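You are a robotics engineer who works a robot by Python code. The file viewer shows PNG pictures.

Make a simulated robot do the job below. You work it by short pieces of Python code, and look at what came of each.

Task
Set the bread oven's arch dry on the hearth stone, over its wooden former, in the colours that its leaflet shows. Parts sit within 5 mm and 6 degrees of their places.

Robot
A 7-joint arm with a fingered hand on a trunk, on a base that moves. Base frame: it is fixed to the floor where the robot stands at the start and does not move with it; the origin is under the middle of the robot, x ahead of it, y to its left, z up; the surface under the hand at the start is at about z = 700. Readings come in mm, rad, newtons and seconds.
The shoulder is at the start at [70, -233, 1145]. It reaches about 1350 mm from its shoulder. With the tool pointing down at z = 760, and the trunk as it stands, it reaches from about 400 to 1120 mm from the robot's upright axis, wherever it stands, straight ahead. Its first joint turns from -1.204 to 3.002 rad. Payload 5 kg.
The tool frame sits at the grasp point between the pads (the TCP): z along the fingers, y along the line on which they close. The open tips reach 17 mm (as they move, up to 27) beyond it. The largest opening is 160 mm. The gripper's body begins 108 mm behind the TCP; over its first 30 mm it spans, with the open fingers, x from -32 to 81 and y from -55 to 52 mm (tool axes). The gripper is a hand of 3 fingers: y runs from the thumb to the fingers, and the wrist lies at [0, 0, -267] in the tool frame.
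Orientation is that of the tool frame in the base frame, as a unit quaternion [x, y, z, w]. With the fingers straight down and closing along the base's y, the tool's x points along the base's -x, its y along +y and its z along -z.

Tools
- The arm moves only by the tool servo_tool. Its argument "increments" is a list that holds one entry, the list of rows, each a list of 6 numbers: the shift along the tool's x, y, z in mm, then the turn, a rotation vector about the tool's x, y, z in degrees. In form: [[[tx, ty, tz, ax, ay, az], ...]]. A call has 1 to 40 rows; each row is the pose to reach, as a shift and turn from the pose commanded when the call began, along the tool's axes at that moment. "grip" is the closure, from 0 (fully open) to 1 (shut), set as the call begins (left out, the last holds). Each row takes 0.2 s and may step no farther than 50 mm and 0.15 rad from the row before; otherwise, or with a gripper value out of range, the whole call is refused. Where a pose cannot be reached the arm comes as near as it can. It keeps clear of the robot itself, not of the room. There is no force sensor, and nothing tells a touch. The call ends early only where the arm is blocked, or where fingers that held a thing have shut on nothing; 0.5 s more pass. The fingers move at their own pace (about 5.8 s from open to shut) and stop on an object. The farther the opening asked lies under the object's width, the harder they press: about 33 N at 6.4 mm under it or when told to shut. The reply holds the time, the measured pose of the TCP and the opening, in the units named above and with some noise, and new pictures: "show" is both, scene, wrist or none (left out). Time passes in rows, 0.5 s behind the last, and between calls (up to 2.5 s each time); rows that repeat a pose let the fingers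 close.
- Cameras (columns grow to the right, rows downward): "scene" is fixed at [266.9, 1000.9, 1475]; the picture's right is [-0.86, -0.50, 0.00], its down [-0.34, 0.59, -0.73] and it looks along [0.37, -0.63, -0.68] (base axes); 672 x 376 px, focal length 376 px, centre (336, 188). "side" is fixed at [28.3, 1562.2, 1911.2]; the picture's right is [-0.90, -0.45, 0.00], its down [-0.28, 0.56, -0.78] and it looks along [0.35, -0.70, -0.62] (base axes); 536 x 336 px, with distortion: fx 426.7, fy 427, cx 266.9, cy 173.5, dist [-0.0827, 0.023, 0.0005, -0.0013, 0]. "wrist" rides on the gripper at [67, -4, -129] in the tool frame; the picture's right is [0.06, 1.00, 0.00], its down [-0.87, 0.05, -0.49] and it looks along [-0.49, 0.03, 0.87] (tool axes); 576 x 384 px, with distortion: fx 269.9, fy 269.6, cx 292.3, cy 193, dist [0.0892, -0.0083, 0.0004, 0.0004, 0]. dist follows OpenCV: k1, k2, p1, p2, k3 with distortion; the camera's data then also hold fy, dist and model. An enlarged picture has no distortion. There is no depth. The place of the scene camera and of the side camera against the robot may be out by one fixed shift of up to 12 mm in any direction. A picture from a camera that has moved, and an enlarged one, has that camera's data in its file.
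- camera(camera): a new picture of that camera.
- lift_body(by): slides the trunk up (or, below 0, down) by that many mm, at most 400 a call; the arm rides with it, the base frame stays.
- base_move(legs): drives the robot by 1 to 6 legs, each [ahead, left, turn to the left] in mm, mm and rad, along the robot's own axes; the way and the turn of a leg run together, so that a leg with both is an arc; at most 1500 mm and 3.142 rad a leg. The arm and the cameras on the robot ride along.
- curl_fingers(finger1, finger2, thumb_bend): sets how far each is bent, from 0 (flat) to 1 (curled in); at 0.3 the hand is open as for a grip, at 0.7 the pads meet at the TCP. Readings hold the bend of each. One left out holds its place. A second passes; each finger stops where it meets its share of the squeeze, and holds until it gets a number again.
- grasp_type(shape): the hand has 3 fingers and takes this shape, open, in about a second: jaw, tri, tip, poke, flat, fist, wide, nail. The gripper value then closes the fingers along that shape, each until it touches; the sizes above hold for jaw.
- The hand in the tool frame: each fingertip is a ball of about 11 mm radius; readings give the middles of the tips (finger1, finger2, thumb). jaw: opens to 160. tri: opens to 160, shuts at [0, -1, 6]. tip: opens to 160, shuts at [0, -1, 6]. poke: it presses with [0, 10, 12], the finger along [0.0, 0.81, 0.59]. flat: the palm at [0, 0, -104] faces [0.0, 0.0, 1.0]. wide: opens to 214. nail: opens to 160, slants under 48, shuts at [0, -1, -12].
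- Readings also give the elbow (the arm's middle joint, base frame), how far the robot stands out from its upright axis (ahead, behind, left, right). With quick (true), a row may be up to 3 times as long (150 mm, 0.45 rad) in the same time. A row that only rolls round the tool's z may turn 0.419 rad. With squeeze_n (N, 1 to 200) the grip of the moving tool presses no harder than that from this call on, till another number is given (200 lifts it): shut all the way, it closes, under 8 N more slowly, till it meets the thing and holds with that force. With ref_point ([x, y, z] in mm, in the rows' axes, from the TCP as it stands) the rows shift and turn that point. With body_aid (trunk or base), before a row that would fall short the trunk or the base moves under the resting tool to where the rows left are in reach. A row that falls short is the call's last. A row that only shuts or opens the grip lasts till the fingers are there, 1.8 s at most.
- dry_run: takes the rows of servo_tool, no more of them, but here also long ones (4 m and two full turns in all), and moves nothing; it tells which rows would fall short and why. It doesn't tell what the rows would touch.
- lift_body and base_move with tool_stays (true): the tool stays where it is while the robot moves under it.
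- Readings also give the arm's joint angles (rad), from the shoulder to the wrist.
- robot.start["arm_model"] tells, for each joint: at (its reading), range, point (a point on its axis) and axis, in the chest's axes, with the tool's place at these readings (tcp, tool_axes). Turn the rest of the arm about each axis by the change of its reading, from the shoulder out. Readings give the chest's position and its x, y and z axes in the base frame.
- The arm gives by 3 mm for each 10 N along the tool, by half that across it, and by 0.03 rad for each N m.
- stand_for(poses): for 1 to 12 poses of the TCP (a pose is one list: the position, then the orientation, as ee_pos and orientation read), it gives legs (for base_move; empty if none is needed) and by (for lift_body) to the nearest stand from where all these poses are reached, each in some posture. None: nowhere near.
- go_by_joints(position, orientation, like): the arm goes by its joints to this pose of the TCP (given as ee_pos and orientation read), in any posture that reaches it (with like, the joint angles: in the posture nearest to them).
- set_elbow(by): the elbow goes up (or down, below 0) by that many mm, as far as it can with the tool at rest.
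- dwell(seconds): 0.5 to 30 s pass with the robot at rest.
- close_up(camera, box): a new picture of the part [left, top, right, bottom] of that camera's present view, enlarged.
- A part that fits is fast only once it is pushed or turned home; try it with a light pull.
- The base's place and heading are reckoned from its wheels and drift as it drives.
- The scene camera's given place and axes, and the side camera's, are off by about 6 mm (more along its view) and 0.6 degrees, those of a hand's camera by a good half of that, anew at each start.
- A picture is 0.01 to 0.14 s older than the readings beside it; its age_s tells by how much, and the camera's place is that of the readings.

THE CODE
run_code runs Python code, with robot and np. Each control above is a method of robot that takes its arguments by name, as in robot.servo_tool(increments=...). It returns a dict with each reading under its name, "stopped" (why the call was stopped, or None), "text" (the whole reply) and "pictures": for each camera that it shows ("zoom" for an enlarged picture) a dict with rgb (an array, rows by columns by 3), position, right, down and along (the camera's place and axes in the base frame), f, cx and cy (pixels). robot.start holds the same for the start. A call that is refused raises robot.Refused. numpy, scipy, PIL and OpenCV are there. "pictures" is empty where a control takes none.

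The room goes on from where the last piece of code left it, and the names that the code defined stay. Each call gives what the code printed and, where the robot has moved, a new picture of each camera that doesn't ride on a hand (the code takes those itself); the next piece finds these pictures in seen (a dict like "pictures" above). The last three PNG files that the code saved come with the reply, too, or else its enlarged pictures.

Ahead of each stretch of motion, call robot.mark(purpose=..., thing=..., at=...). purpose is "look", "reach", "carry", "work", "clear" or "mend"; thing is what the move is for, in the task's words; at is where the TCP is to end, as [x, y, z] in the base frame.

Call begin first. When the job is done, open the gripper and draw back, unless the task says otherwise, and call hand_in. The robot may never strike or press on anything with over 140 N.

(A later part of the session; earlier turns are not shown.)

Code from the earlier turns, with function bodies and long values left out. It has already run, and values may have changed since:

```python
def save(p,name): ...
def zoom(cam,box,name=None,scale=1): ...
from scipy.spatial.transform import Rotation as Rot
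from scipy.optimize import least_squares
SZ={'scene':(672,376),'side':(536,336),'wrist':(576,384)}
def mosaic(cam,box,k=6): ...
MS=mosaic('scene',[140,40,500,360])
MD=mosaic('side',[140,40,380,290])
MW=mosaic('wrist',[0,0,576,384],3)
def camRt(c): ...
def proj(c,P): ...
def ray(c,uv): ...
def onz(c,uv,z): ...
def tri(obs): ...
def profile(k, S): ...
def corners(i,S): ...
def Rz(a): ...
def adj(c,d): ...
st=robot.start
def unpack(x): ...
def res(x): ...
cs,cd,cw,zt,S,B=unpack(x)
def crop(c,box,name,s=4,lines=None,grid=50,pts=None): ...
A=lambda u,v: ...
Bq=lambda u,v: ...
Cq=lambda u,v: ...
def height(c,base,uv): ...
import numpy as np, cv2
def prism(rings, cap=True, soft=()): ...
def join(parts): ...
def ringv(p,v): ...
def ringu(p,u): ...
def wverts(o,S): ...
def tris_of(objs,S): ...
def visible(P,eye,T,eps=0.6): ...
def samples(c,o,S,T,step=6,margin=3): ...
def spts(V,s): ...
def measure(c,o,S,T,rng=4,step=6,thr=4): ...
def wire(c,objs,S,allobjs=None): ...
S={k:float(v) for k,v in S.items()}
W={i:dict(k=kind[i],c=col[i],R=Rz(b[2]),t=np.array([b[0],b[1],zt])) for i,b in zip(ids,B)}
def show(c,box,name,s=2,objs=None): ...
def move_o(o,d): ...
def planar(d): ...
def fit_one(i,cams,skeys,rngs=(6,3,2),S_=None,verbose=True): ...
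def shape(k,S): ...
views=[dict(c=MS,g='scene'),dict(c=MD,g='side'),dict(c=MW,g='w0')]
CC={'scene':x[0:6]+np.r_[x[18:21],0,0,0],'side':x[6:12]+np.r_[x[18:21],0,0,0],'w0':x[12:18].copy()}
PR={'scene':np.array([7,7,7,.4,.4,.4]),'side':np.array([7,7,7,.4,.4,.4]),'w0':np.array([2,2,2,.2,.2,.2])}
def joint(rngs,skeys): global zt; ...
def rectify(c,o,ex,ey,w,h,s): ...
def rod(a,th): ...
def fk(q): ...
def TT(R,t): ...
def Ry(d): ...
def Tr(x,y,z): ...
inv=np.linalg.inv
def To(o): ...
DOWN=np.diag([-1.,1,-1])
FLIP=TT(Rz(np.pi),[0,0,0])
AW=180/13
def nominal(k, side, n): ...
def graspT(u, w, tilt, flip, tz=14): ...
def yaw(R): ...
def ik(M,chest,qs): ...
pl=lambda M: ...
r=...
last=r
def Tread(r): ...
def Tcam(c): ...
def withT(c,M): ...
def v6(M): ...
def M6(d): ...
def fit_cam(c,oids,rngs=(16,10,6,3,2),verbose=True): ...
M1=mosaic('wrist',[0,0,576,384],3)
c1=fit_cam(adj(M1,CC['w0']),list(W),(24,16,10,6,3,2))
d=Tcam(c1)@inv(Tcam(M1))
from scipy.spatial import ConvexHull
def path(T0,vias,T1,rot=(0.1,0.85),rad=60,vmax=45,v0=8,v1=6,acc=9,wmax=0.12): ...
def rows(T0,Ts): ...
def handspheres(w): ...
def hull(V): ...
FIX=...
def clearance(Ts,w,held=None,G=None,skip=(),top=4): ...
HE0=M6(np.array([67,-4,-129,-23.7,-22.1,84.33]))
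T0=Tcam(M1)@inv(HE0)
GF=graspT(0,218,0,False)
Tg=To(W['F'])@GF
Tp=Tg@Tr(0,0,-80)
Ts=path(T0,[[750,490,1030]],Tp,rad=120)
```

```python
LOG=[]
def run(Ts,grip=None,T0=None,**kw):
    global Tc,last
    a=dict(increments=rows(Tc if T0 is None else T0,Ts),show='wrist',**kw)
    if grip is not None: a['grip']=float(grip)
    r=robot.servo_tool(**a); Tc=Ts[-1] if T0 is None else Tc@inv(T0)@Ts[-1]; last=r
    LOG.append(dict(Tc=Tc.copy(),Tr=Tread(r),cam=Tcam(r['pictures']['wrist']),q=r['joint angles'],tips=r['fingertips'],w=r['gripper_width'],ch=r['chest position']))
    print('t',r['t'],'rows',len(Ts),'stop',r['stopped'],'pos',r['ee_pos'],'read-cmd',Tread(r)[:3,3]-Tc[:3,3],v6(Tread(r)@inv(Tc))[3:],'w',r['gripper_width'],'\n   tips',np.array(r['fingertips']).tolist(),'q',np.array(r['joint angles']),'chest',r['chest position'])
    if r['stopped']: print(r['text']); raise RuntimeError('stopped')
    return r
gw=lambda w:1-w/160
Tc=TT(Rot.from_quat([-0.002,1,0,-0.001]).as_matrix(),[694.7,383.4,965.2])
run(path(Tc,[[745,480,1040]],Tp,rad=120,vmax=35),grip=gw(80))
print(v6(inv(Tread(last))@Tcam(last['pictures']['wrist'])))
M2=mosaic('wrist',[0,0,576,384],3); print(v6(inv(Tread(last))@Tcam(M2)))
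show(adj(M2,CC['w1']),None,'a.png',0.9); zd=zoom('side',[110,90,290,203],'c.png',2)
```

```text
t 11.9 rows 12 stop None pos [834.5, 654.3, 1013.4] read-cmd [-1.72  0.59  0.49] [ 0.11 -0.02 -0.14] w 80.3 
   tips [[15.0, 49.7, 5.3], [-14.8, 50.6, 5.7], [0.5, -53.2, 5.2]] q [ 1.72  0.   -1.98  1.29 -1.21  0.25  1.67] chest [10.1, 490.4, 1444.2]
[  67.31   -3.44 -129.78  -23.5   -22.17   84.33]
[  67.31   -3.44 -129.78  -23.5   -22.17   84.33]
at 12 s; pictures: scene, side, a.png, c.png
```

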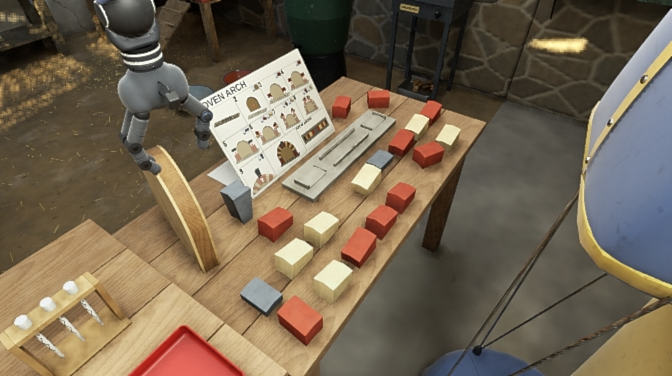

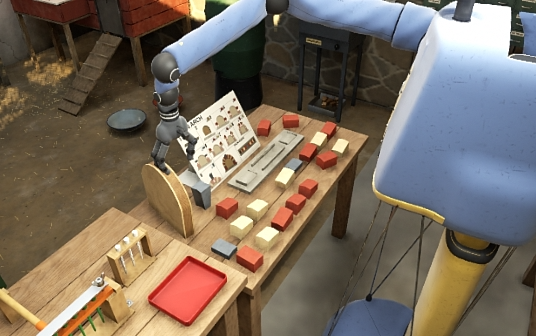

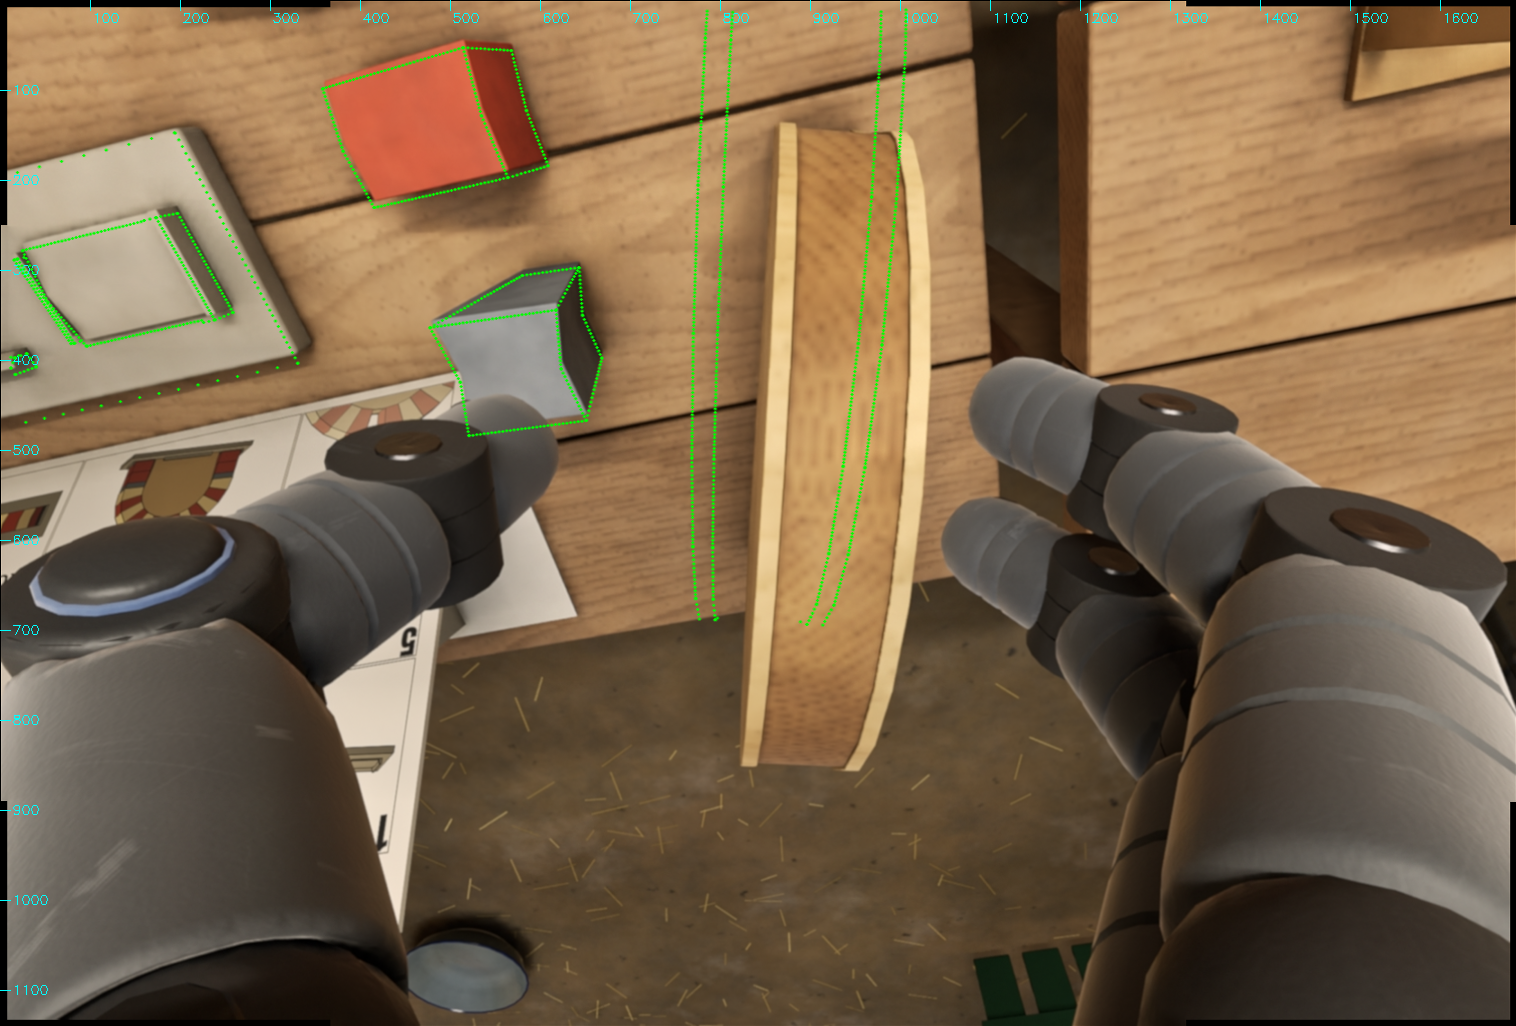

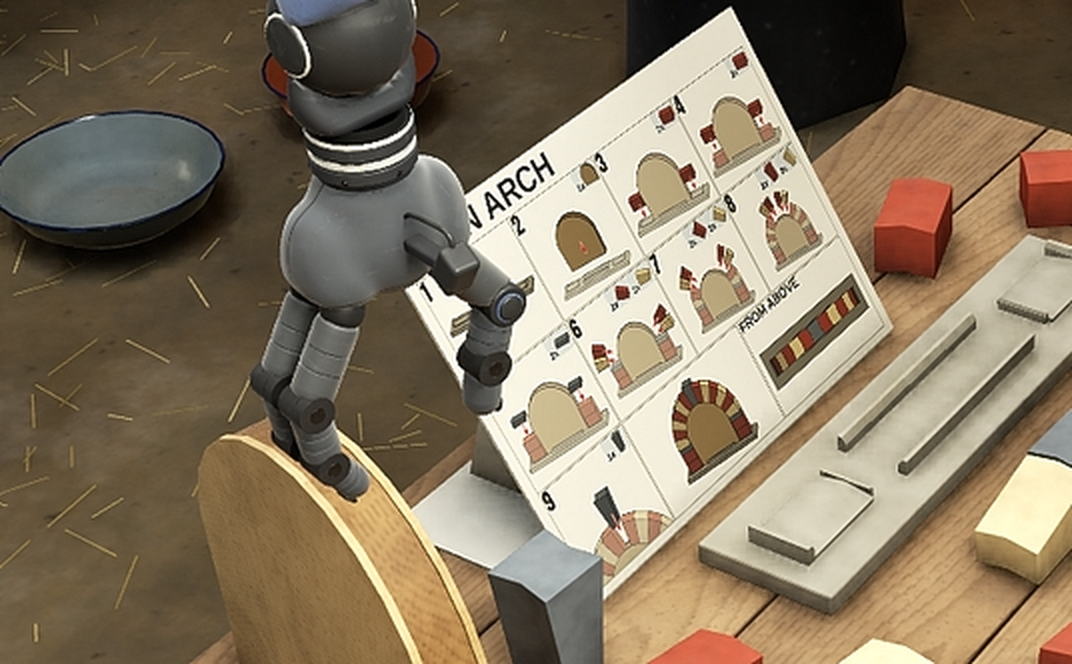

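```python
def fixed(cam,box,k=6): return adj(mosaic(cam,box,k),CC[cam])
s1=fixed('scene',[110,130,330,350]); d1=fixed('side',[125,150,280,280])
_=crop(s1,[0,0,s1['rgb'].shape[1],s1['rgb'].shape[0]],'a.png',1,grid=100); show(d1,None,'b.png',1.3)
```

```text
at 12 s; pictures: a.png, b.png
```

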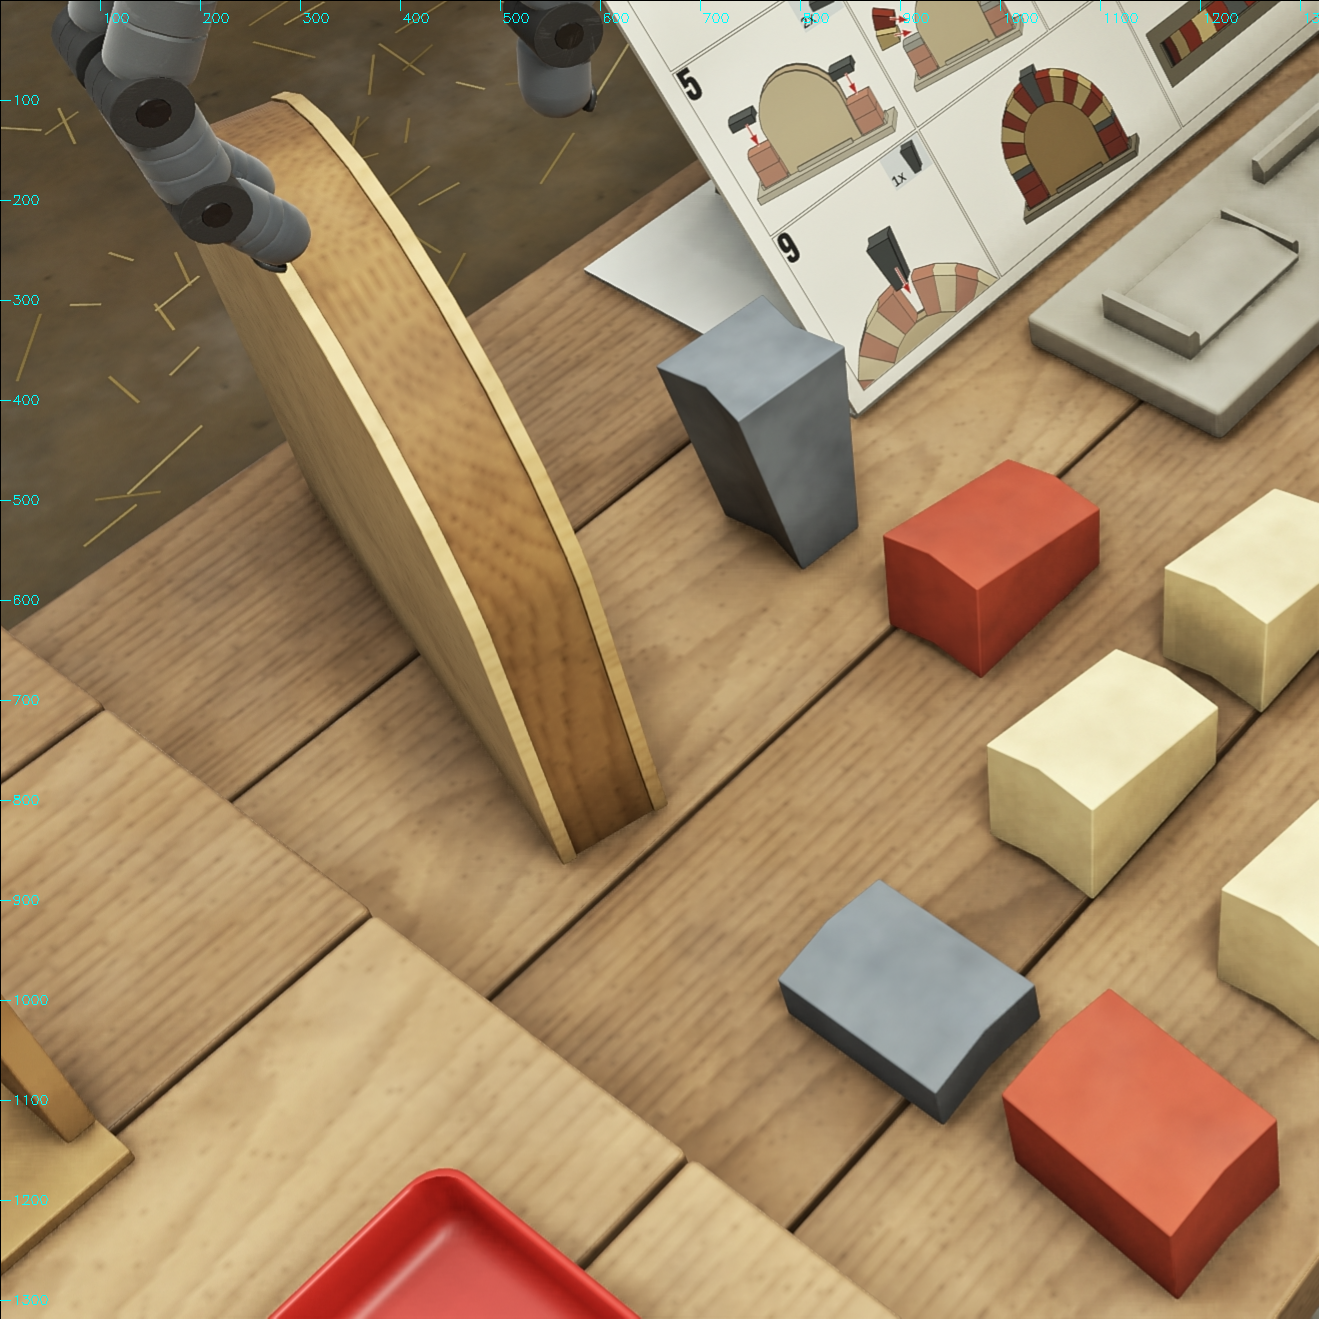

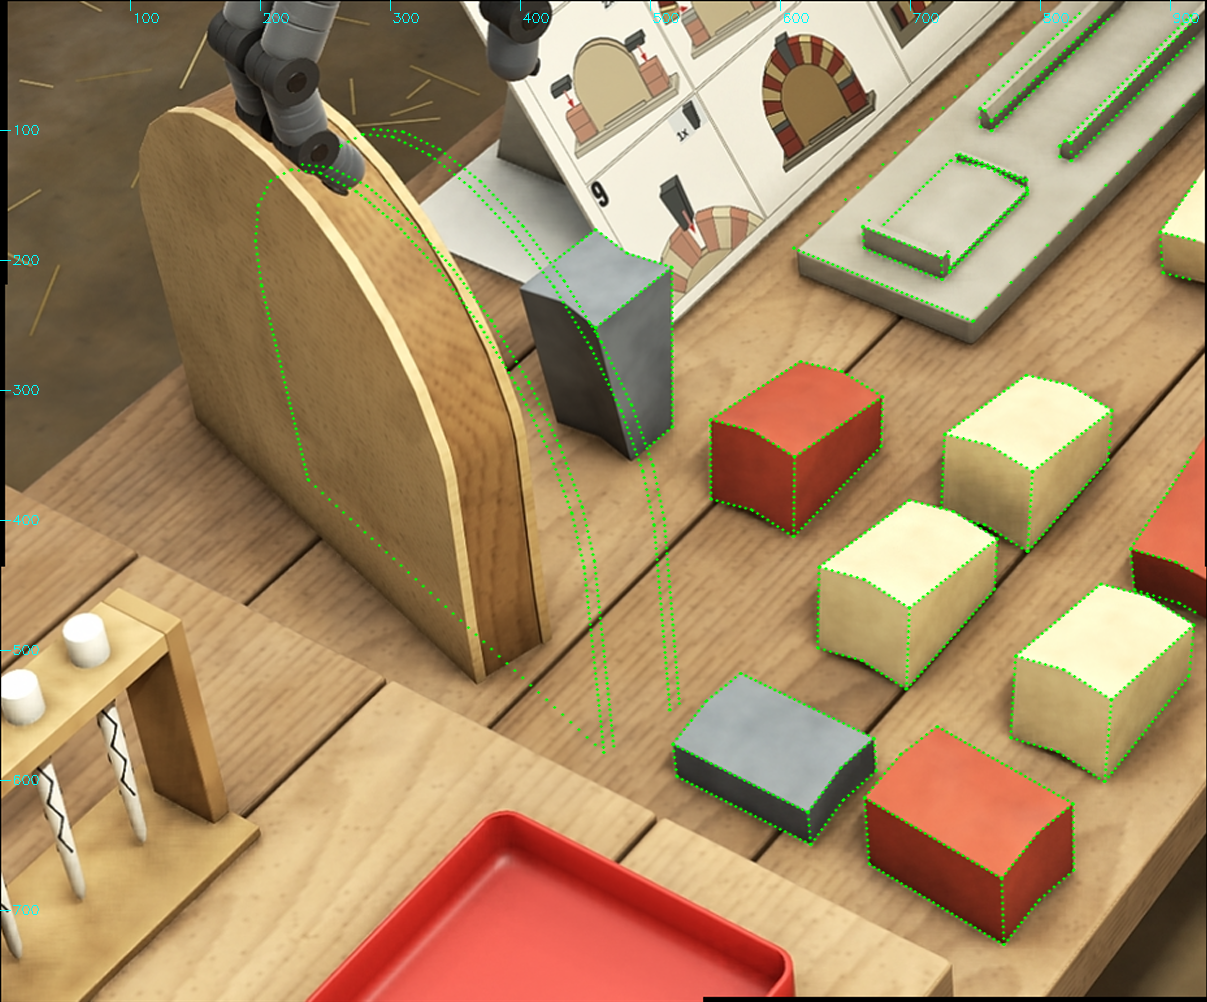

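```python
_shape2=shape
def fprof(S,e=0):
    an=np.radians(AW*np.arange(2,12)); r=S['Fr']-e
    return np.r_[[[-S['Fb']+e,0],[S['Fb']-e,0],[S['Fw']-e,S['Fz']]],np.c_[r*np.cos(an),S['FH']+r*np.sin(an)],[[-S['Fw']+e,S['Fz']]]]
def shape(k,S):
    if k=='F':
        T=S['FT']/2; p=fprof(S); q=fprof(S,1); v,e,f=prism([ringv(q,-T+1),ringv(q,T-1)])
        return join([prism([ringv(p,-T),ringv(p,-T+S['Fp'])],soft=range(16)),prism([ringv(p,T-S['Fp']),ringv(p,T)],soft=range(16)),(v,[],f)])
    return _shape2(k,S)
S.update(Fr=139.5,FH=124,Fw=138,Fz=146)
a=onz(s1,(565,864),zt); b=onz(s1,(667,805),zt); c=onz(d1,(195/1.3,417/1.3),zt); print(a,b,c,np.linalg.norm(a-c))
Fold=dict(W['F']); W['F']=dict(k='F',R=Rz(np.arctan2(*(c-a)[[1,0]])),t=(b+c)/2)
def polymask(c,polys,s=1):
    m=np.zeros(c['rgb'].shape[:2],np.uint8); cv2.fillPoly(m,[(np.array(p)/s).astype(np.int32) for p in polys],1); c['mask']=m>0
polymask(M2,[[(0,520),(330,430),(500,380),(575,440),(510,610),(350,730),(420,1030),(0,1030)],[(955,400),(1010,345),(1230,385),(1516,520),(1516,1030),(1060,1030),(1110,770),(930,560)]],0.9)
polymask(s1,[[(40,0),(220,0),(320,240),(290,285),(170,250)]]); polymask(d1,[[(200,0),(340,0),(375,180),(340,205),(230,130)]],1.3)
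W['F'],_=fit_one('F',[s1,d1],[],rngs=(4,3,2))
c2=fit_cam(adj(M2,CC['w1']),['H','K',16],(10,6,3,2))
W['F'],S1=fit_one('F',[s1,d1,c2],['Fr','FH','Fw','Fz','Fb','FT','Fp'],rngs=(4,3,2,2)); S.update(S1)
show(c2,None,'a.png',0.9)
Tv=Tcam(c2)@inv(HE0); print('vision tool',Tv[:3,3],'read',last['ee_pos'])
for nm,uw,us in [('f1 distal',(1168,404),(216,214)),('f1 mid',(1382,530),(153,113)),('th distal',(407,447),(568,35)),('f1 tip',(1022,410),(279,233)),('f2 tip',(987,542),(245,181)),('th tip',(503,450),(553,87))]:
    P=tri([(c2,np.array(uw)/.9),(s1,us)]); print(nm,(inv(Tv)@np.r_[P,1])[:3],proj(s1,P)-us)
```

```text
[801.88 710.71 700.91] [786.02 668.92 700.91] [1052.39  616.97  700.91] 267.4697936734052
F F [918.86 642.81 700.91] -20.59 {} n 894 mad 0.27
cam n 445 mad 0.25 shift [ 1.49 -1.47  1.41] [ 0.   -0.15  0.08]
F F [919.05 642.86 700.91] -20.57 {'Fr': 140.29, 'FH': 123.98, 'Fw': 138.09, 'Fz': 152.01, 'Fb': 131.86, 'FT': 45.92, 'Fp': 5.81} n 1445 mad 0.15
vision tool [ 835.88  648.78 1015.76] read [834.5, 654.3, 1013.4]
f1 distal [ 27.4   63.54 -14.66] [-0.09 -0.03]
f1 mid [ 28.44  68.31 -55.86] [-0.61 -0.44]
th distal [ 13.79 -58.87 -18.36] [ 0.51 -0.52]
f1 tip [17.03 48.16  7.63] [-2.07 -0.5 ]
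f2 tip [-11.93  47.     5.19] [-0.77 -0.28]
th tip [  2.23 -52.6    6.64] [ 0.22 -0.15]
at 12 s; pictures: a.png
```

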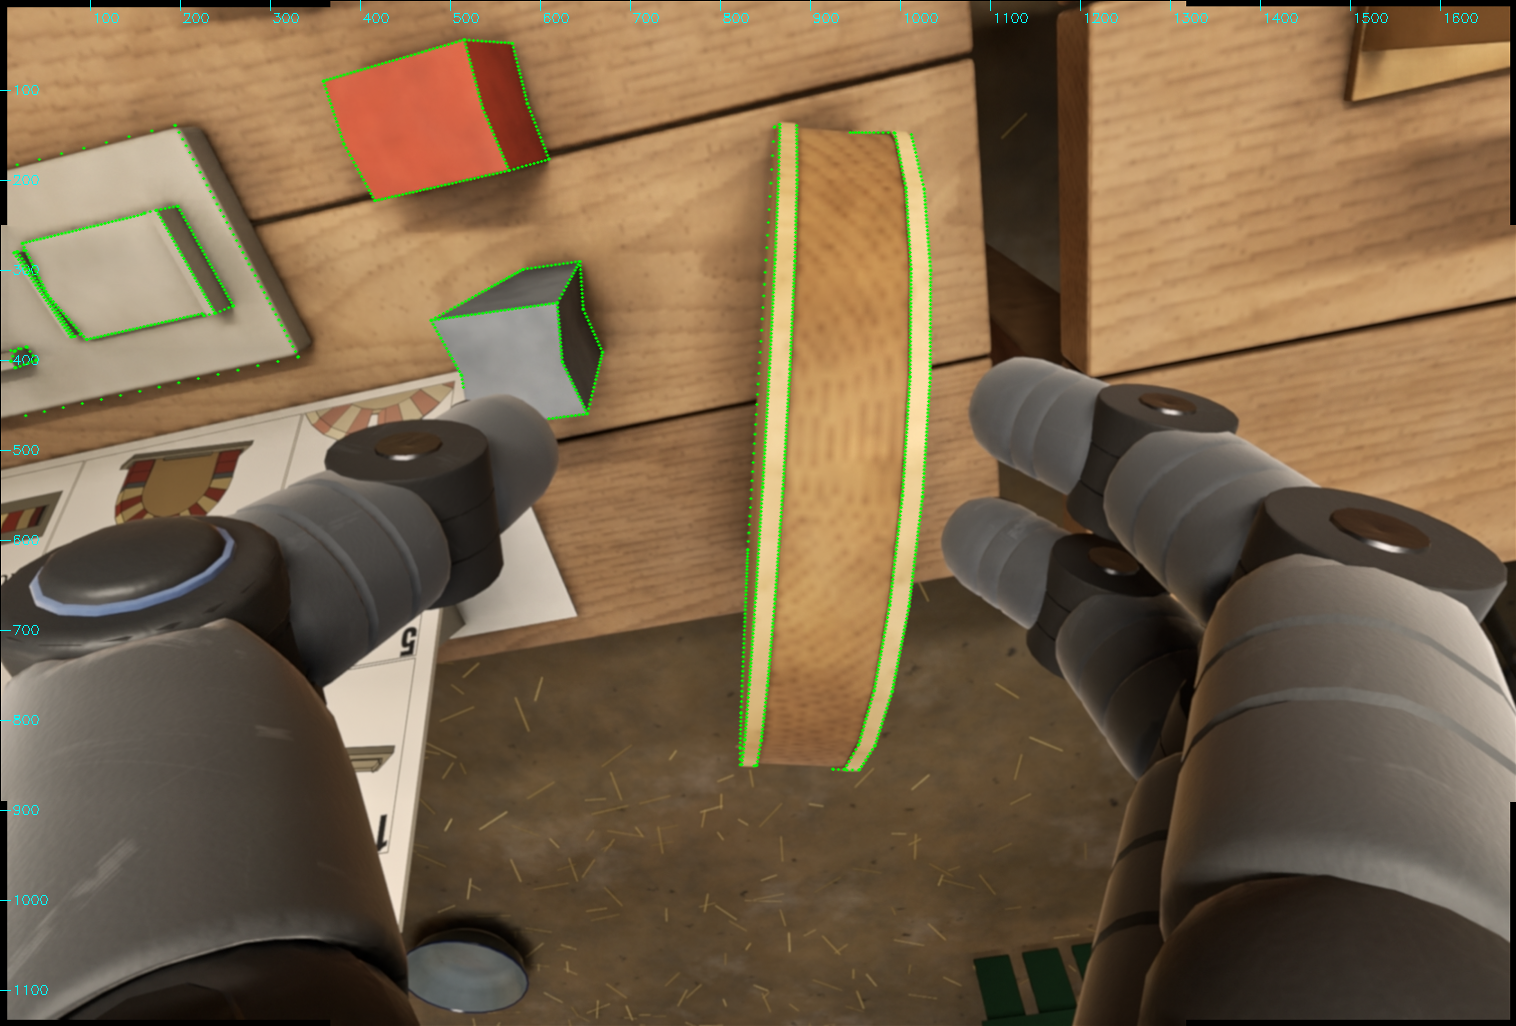

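```python
HE=M6(np.array([65,-3.5,-129.7,-23.6,-22.13,84.33]))
def graspT(u,w,tilt,flip,tz=5.5):
    M=TT(Ry(tilt)@DOWN,[u,0,w])@Tr(0,0,-tz)
    return (M@FLIP if flip else M)@Tr(0,1,0)
def handspheres(w):
    yt=w/2+11; out=[]
    for x,s in ((15,1),(-15,1),(0,-1)):
        K=np.array([[x,s*yt-1,5.5],[x,s*(yt+(14 if s>0 else 8)),-16],[x,s*(yt*.55+41),-56],[x,s*42,-104]])
        for a,b,r0,r1 in zip(K[:-1],K[1:],(11,14,17),(13,16,16)):
            for t in np.linspace(0,1,5): out.append([*(a+(b-a)*t),r0+(r1-r0)*t])
    for y in (-22,0,22):
        for z in (-138,-165,-200): out.append([0,y,z,37])
    out+=[[72,-4,-138,24],[50,0,-140,15],[-40,0,-165,18],[0,0,-240,45],[0,0,-280,55]]
    return np.array(out,float)
Tm=Tcam(c2)@inv(HE)
CAL=[dict(Tc=Tc.copy(),Tr=Tread(last),cam=Tcam(M2),fit=Tcam(c2))]
def go(vias,T1,grip=None,w=80,held=None,G=None,skip=(),minc=3,extra=0,dry=False,sq=None,**kw):
    global Tm
    Ts=path(Tm,vias,T1,**kw)+[T1]*extra; cl=clearance(Ts,w,held,G,skip); print('clear',cl)
    d=robot.dry_run(increments=rows(Tm,Ts))['text']
    if not d.startswith('every row is in reach'): print(d); assert dry,'reach'
    if dry: print('rows',len(Ts)); return Ts
    assert cl[0][1]>=minc,'clearance'
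    T0=Tm; Tm=T1.copy()
    return run(Ts,grip,T0,**({} if sq is None else dict(squeeze_n=sq)))
GF=graspT(0,218,0,False); Tg=To(W['F'])@GF
robot.mark(purpose='reach',thing='wooden former',at=[float(v) for v in Tg[:3,3]])
go([Tg[:3,3]+[0,0,85]],Tg,rad=40,vmax=25)
s1=fixed('scene',[90,110,260,290]); show(s1,None,'a.png',1)
save(last['pictures']['wrist'],'b.png')
```

```text
clear [(('hand', 'F'), 16.9, 4), (('hand', 'K'), 102.9, 7), (('hand', 'table2'), 107.9, 7), (('hand', 'leaflet'), 113.4, 7)]
t 14.1 rows 8 stop None pos [919.9, 651.9, 922.7] read-cmd [-1.39  3.95  0.78] [0.24 0.13 0.13] w 80.3 
   tips [[15.0, 49.7, 5.3], [-14.8, 50.6, 5.7], [0.5, -53.2, 5.2]] q [ 1.6  -0.12 -2.1   0.9  -1.15  0.35  1.46] chest [9.1, 492.0, 1437.7]
at 14 s; pictures: scene, side, a.png, b.png
```

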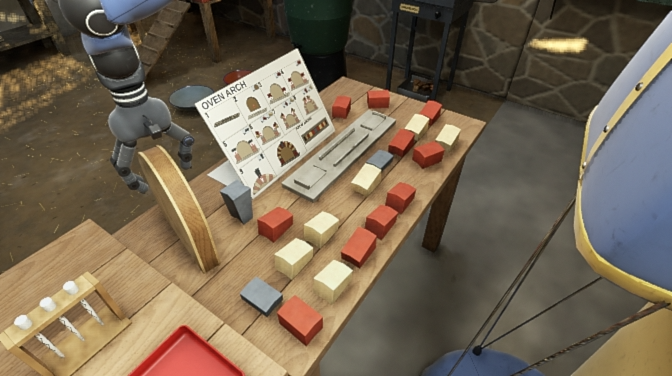

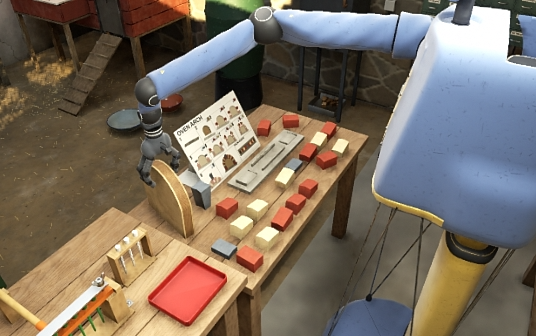

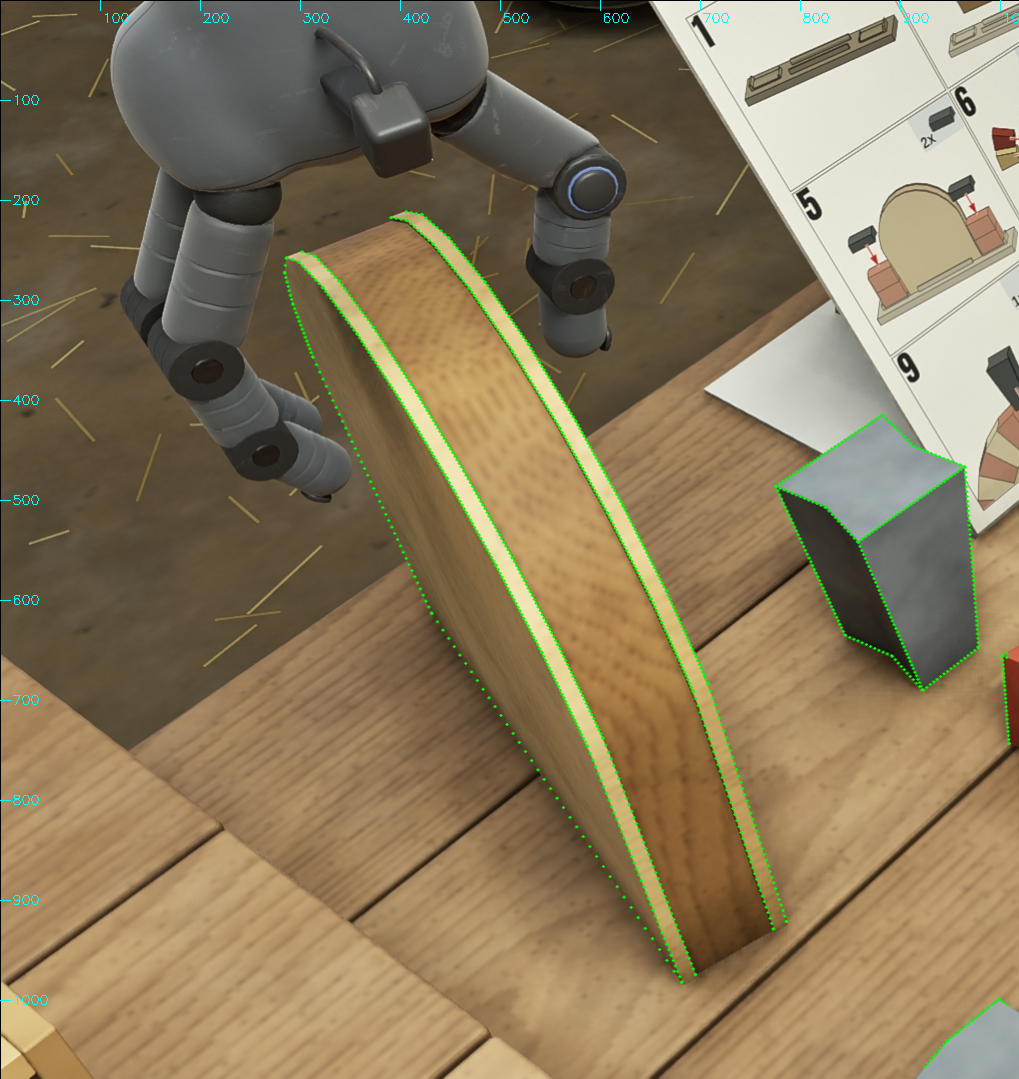

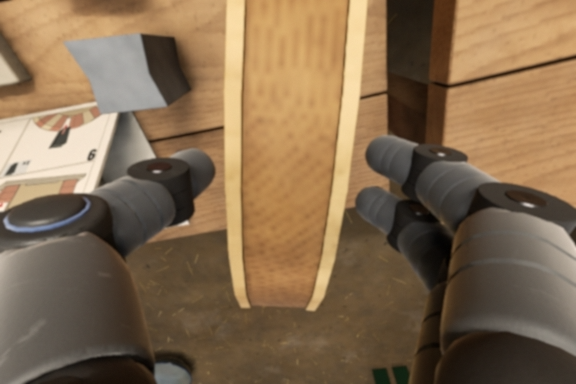

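```python
def handmask(c,T,w,pad=2.5):
    sp=handspheres(w)
    if c.get('cam')=='wrist': sp=sp[sp[:,2]>-100]
    P=sp[:,:3]@T[:3,:3].T+T[:3,3]; R,t=camRt(c); m=np.zeros(c['rgb'].shape[:2],np.uint8); an=np.linspace(0,2*np.pi,16,endpoint=False)
    for p,r in zip(P,sp[:,3]+pad):
        d=p-t; L=np.linalg.norm(d); d/=L; e1=np.cross(d,R[0]); e1/=np.linalg.norm(e1); e2=np.cross(d,e1)
        Q=p+r*L/np.sqrt(max(L*L-r*r,1))*(np.outer(np.cos(an),e1)+np.outer(np.sin(an),e2))
        if ((Q-t)@R[2]).min()<5: continue
        cv2.fillPoly(m,[proj(c,Q).astype(np.int32)],1)
    c['mask']=m>0; return c
def wrist(k=3):
    M=mosaic('wrist',[0,0,576,384],k); c=handmask(withT(M,Tm@HE),Tm,last['gripper_width']); c['read']=Tcam(M); return c
def showm(c,box,name,s=1,objs=None):
    o=dict(c)
    if c.get('mask') is not None:
        im=c['rgb'].copy(); e=cv2.morphologyEx(c['mask'].astype(np.uint8),cv2.MORPH_GRADIENT,np.ones((2,2),np.uint8))>0; im[e]=(0,120,255); o['rgb']=im
    show(o,box,name,s,objs)
c=wrist(); c3=fit_cam(c,['F','K','H'],(24,16,10,6,3,2)); showm(c3,None,'a.png',.7)
Tv=Tcam(c3)@inv(HE); print('tool err (tool axes)',v6(inv(Tm)@Tv)); print('read',(c['read']@inv(HE0))[:3,3],'vis',Tv[:3,3],'cmd',Tc[:3,3])
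```

```text
cam n 743 mad 0.37 shift [-1.16  1.76 -0.67] [ 0.08 -0.05  0.31]
tool err (tool axes) [ 1.69  1.81  0.64 -0.09 -0.02 -0.31]
read [919.76 650.37 923.64] vis [918.46 646.08 923.77] cmd [921.29 647.95 921.92]
at 14 s; pictures: a.png
```

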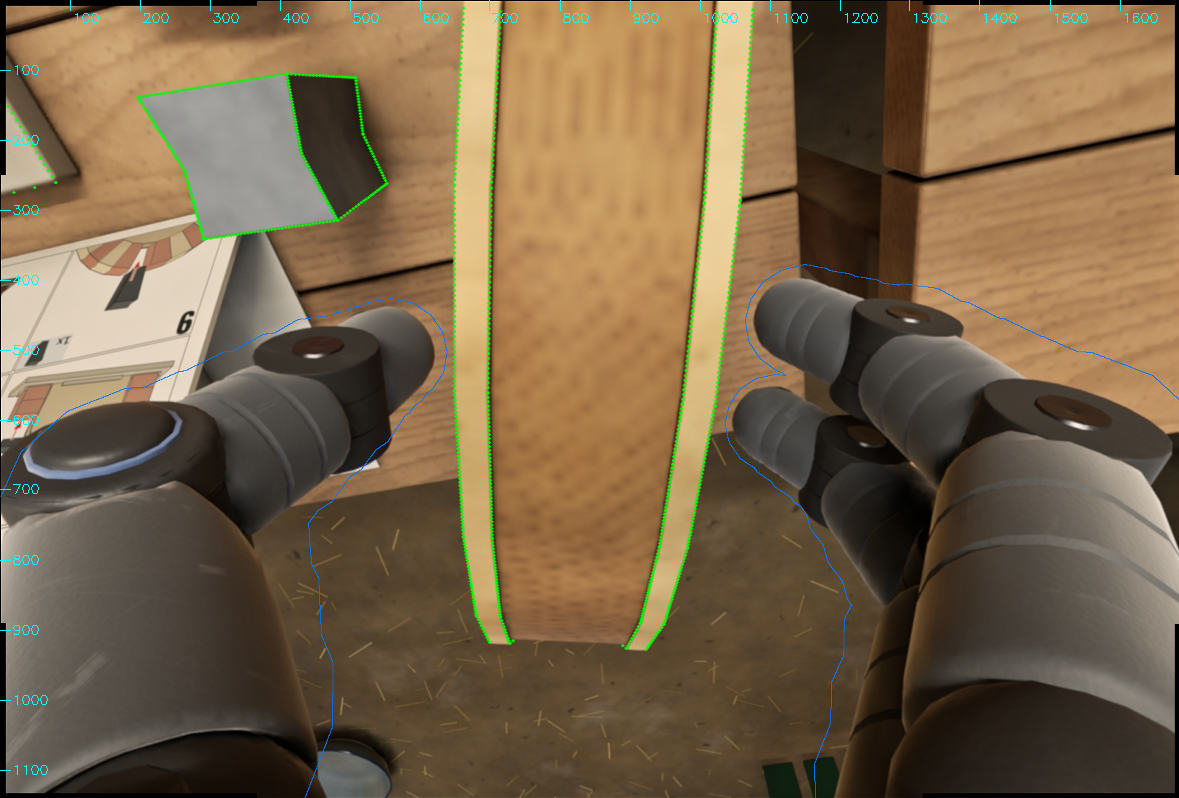

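```python
CAL.append(dict(Tc=Tc.copy(),Tr=Tread(last),cam=c['read'],fit=Tcam(c3)))
r=run([Tm],grip=1,T0=Tm); print(r['bend'])
Tm=Tv
c=wrist(); c4=fit_cam(c,['F','K','H'],(16,10,6,3,2)); print(v6(inv(Tm)@Tcam(c4)@inv(HE)))
G=inv(To(W['F']))@Tcam(c4)@inv(HE); print('G',v6(inv(GF)@G))
assert 38<r['gripper_width']<50
TF=To(W['H'])@nominal('F',1,0)
robot.mark(purpose='carry',thing='wooden former',at=[float(v) for v in (TF@G)[:3,3]])
go([Tm[:3,3]+[0,0,70]],Tr(-40,0,135)@Tm,held='F',G=G,w=46,minc=-1,vmax=22,v0=4,acc=5)
W['F'].update(R=(Tm@inv(G))[:3,:3],t=(Tm@inv(G))[:3,3])
s1=fixed('scene',[80,60,260,260],4); show(s1,None,'a.png',1.2)
```

```text
t 16.6 rows 1 stop None pos [920.0, 651.8, 922.2] read-cmd [-1.29  3.85  0.28] [0.36 0.11 0.13] w 40.7 
   tips [[15.3, 30.2, 6.3], [-14.8, 29.6, 5.8], [0.3, -31.5, 3.5]] q [ 1.6  -0.12 -2.1   0.91 -1.15  0.34  1.46] chest [9.5, 492.0, 1437.6]
[0.6, 0.6, 0.6]
cam n 595 mad 0.42 shift [-0.39 -2.7  -0.57] [ 0.51 -0.08  0.01]
[-0.34 -1.51  0.65 -0.5   0.1  -0.01]
G [ 1.34  0.3   1.29 -0.6   0.09 -0.33]
clear [(('part', 'table'), 6.2, 0), (('part', 'K'), 60.6, 9), (('part', 'table2'), 78.6, 0), (('part', 14), 79.6, 9)]
t 19.6 rows 10 stop None pos [880.2, 650.2, 1058.7] read-cmd [-1.71  1.36  1.6 ] [0.24 0.13 0.13] w 40.6 
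   tips [[15.3, 30.2, 6.3], [-14.8, 29.6, 5.8], [0.3, -31.5, 3.5]] q [ 1.76 -0.03 -1.99  1.16 -1.26  0.34  1.56] chest [9.3, 492.4, 1436.0]
at 20 s; pictures: scene, side, a.png
```

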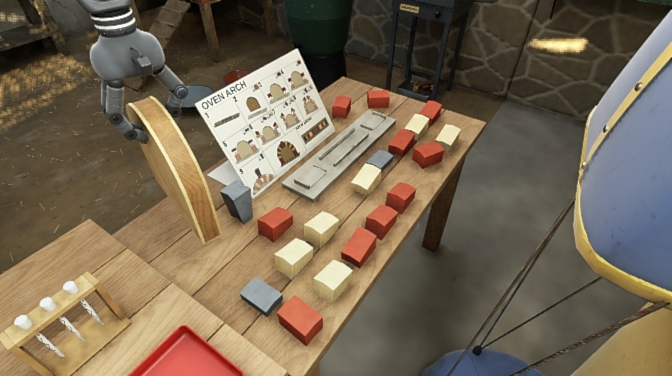

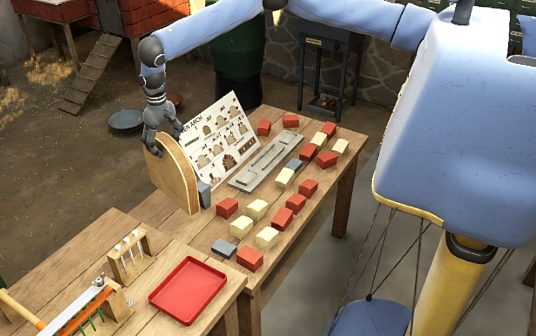

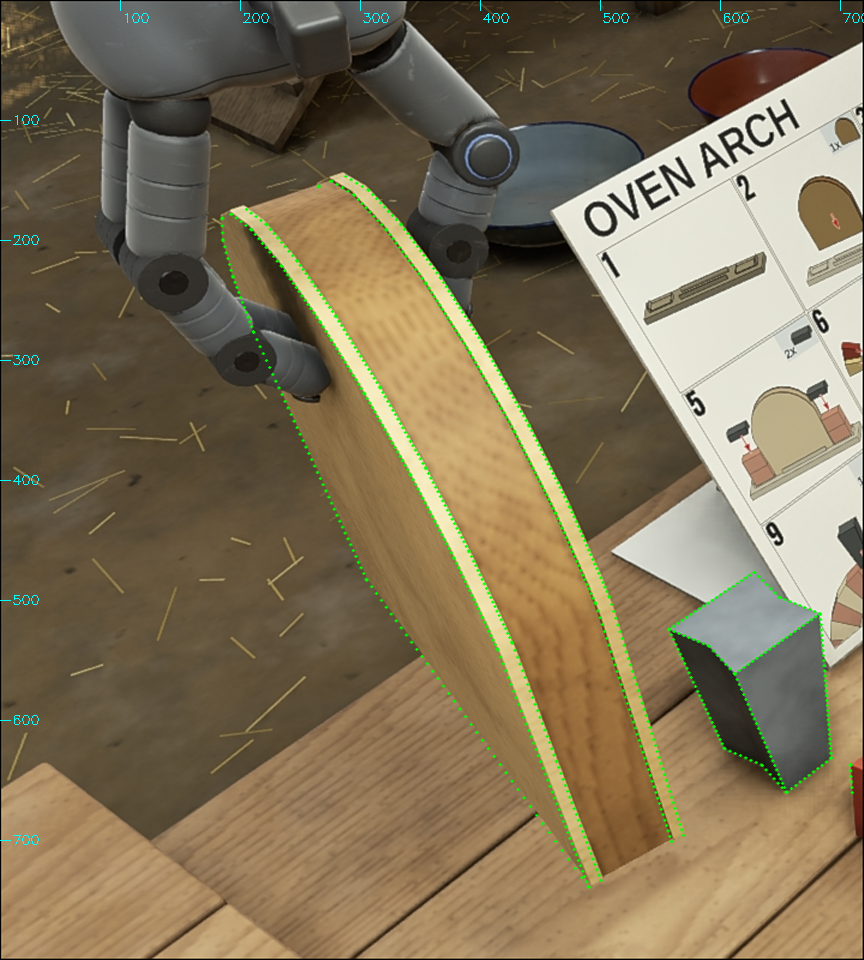

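```python
def seto(i,M): W[i]=dict(W[i]); W[i].update(R=M[:3,:3].copy(),t=M[:3,3].copy())
Tpre=Tr(0,0,24)@TF@G; p=Tpre[:3,3]
go([[770,540,1066],[p[0]+3,p[1]+30,1040]],Tpre,held='F',G=G,w=46,rad=[140,80],vmax=34,acc=5,v0=5,v1=4,rot=(0.05,0.68),wmax=0.13)
seto('F',Tm@inv(G))
def boxof(cam,objs,pad=6):
    c0=robot.start['pictures'][cam]; q=proj(adj(c0,CC[cam]),np.concatenate([wverts(W[i],S) for i in objs])); Wd,H=SZ[cam]
    lo=q.min(0)-pad; hi=q.max(0)+pad; mid=(lo+hi)/2; sz=np.maximum(hi-lo,[Wd/6,H/6]); lo=np.clip(mid-sz/2,0,[Wd,H]-sz)
    return [*map(float,lo),*map(float,lo+sz-1e-6)]
def both(objs,pad=6): return [handmask(fixed(cam,boxof(cam,objs,pad)),Tm,last['gripper_width']) for cam in ('scene','side')]
s1,d1=both(['F','H']); c=wrist()
showm(s1,None,'a.png',1.2); showm(c,None,'b.png',.7)
```

```text
clear [(('part', 'H'), 8.0, 26), (('part', 'K'), 25.9, 15), (('part', 'table'), 43.6, 26), (('part', 'leaflet'), 57.7, 11)]
t 26.2 rows 27 stop None pos [734.7, 128.0, 969.4] read-cmd [-1.84  0.49  1.54] [-0.07  0.04 -0.16] w 40.7 
   tips [[15.3, 30.2, 6.3], [-14.8, 29.6, 5.8], [0.3, -31.5, 3.5]] q [ 1.83  0.84 -2.18  1.81 -1.14  0.07 -0.54] chest [8.3, 486.0, 1435.2]
at 26 s; pictures: scene, side, a.png, b.png
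```

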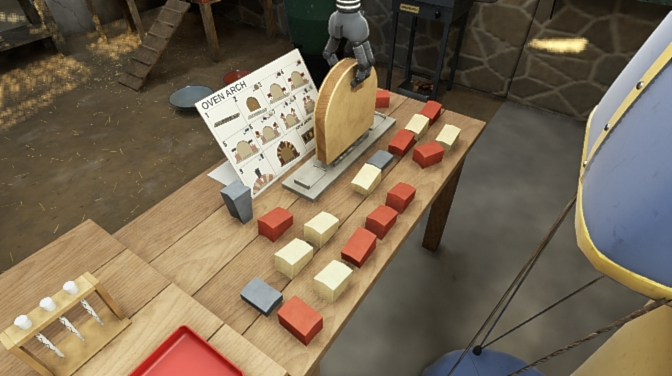

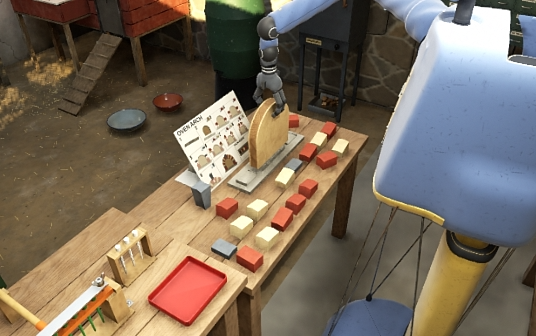

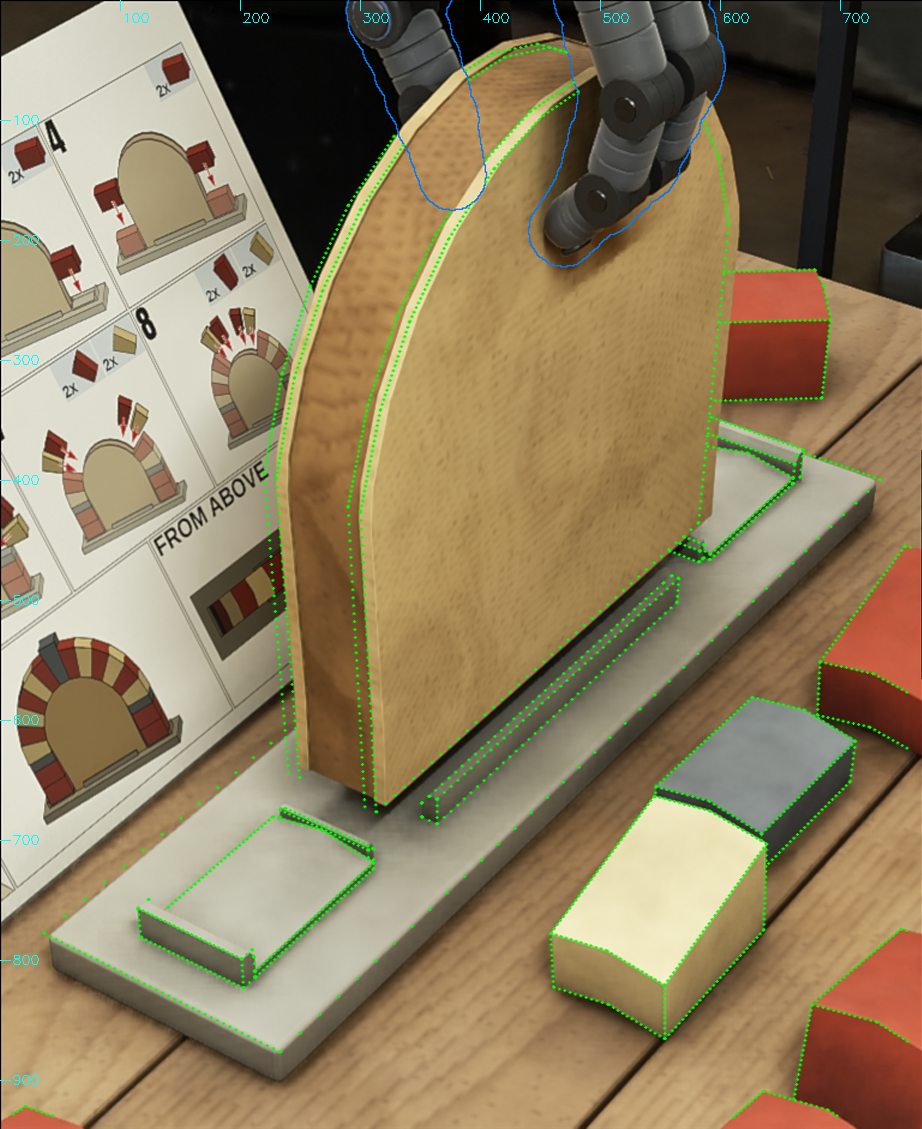

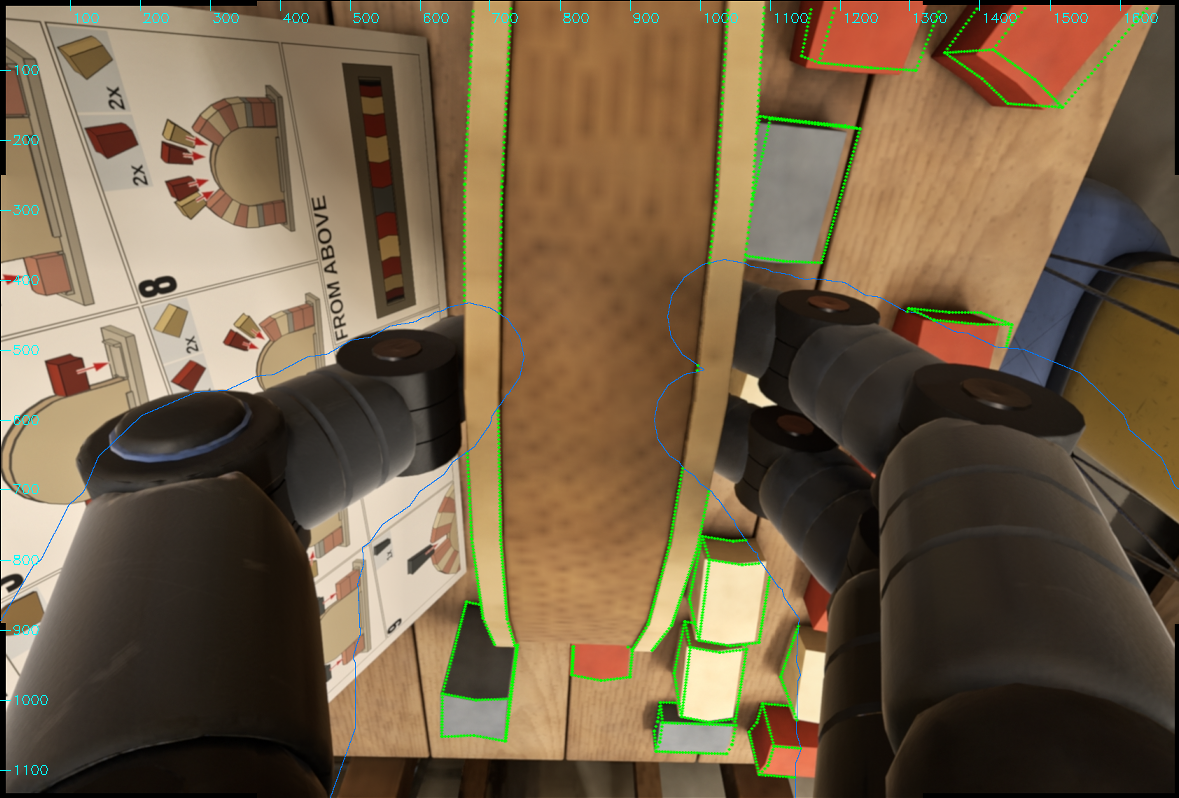

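```python
def fit6(i,cams,rngs=(8,5,3,2),verbose=True,wts=None):
    wts=wts or [1]*len(cams)
    for rng in rngs:
        T=tris_of(W.values(),S); M=[measure(c,W[i],S,T,rng*(1.5 if c.get('cam')=='wrist' else 1),step=4) for c in cams]; V0=shape(W[i]['k'],S)[0]; M0=To(W[i])
        def f(x):
            A=M0@M6(x); V=V0@A[:3,:3].T+A[:3,3]
            return np.concatenate([((proj(c,spts(V,s))-uv)*n).sum(1)*w*k for c,k,(s,uv,n,w) in zip(cams,wts,M) if len(s)]+[x*0.3])
        s=least_squares(f,np.zeros(6),loss='cauchy',f_scale=max(0.5,rng/4)); seto(i,M0@M6(s.x))
    sd=np.sqrt(np.diag(inv(s.jac.T@s.jac)))
    if verbose: print('fit',i,'n',[len(m[0]) for m in M],'mad',np.median(np.abs(s.fun)).round(2),'sd',sd)
    return sd
c5=fit_cam(c,[i for i in W if i!='F'],(16,10,6,3,2)); Tv=Tcam(c5)@inv(HE)
print('tool err (tool axes)',v6(inv(Tm)@Tv)); print('read',(c['read']@inv(HE0))[:3,3],'vis',Tv[:3,3],'cmd',Tc[:3,3])
CAL.append(dict(Tc=Tc.copy(),Tr=Tread(last),cam=c['read'],fit=Tcam(c5)))
seto('F',Tv@inv(G)); print('pred',v6(inv(TF)@To(W['F'])))
fit6('F',[s1,d1],(4,3,2)); print('fixed only',v6(inv(TF)@To(W['F'])))
fit6('F',[s1,d1,c5],(4,3,2)); print('all',v6(inv(TF)@To(W['F'])))
showm(s1,None,'a.png',1.2); showm(c5,None,'b.png',.7)
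```

```text
cam n 791 mad 0.22 shift [-3.1  -1.31  4.48] [-0.25  0.33 -0.3 ]
tool err (tool axes) [ 2.18  3.39 -4.16 -0.31  0.28  0.3 ]
read [737.46 129.03 969.89] vis [733.49 122.32 970.66] cmd [736.54 127.51 967.86]
pred [-3.28  4.51 28.19  0.3   0.28 -0.3 ]
fit F n [632, 485] mad 0.15 sd [0.39 0.21 0.25 0.02 0.08 0.03]
fixed only [-2.13  4.96 28.9   0.31  0.08 -0.18]
fit F n [632, 486, 467] mad 0.25 sd [0.18 0.08 0.04 0.02 0.07 0.01]
all [-2.74  4.55 28.36  0.29  0.12 -0.21]
at 26 s; pictures: a.png, b.png
```

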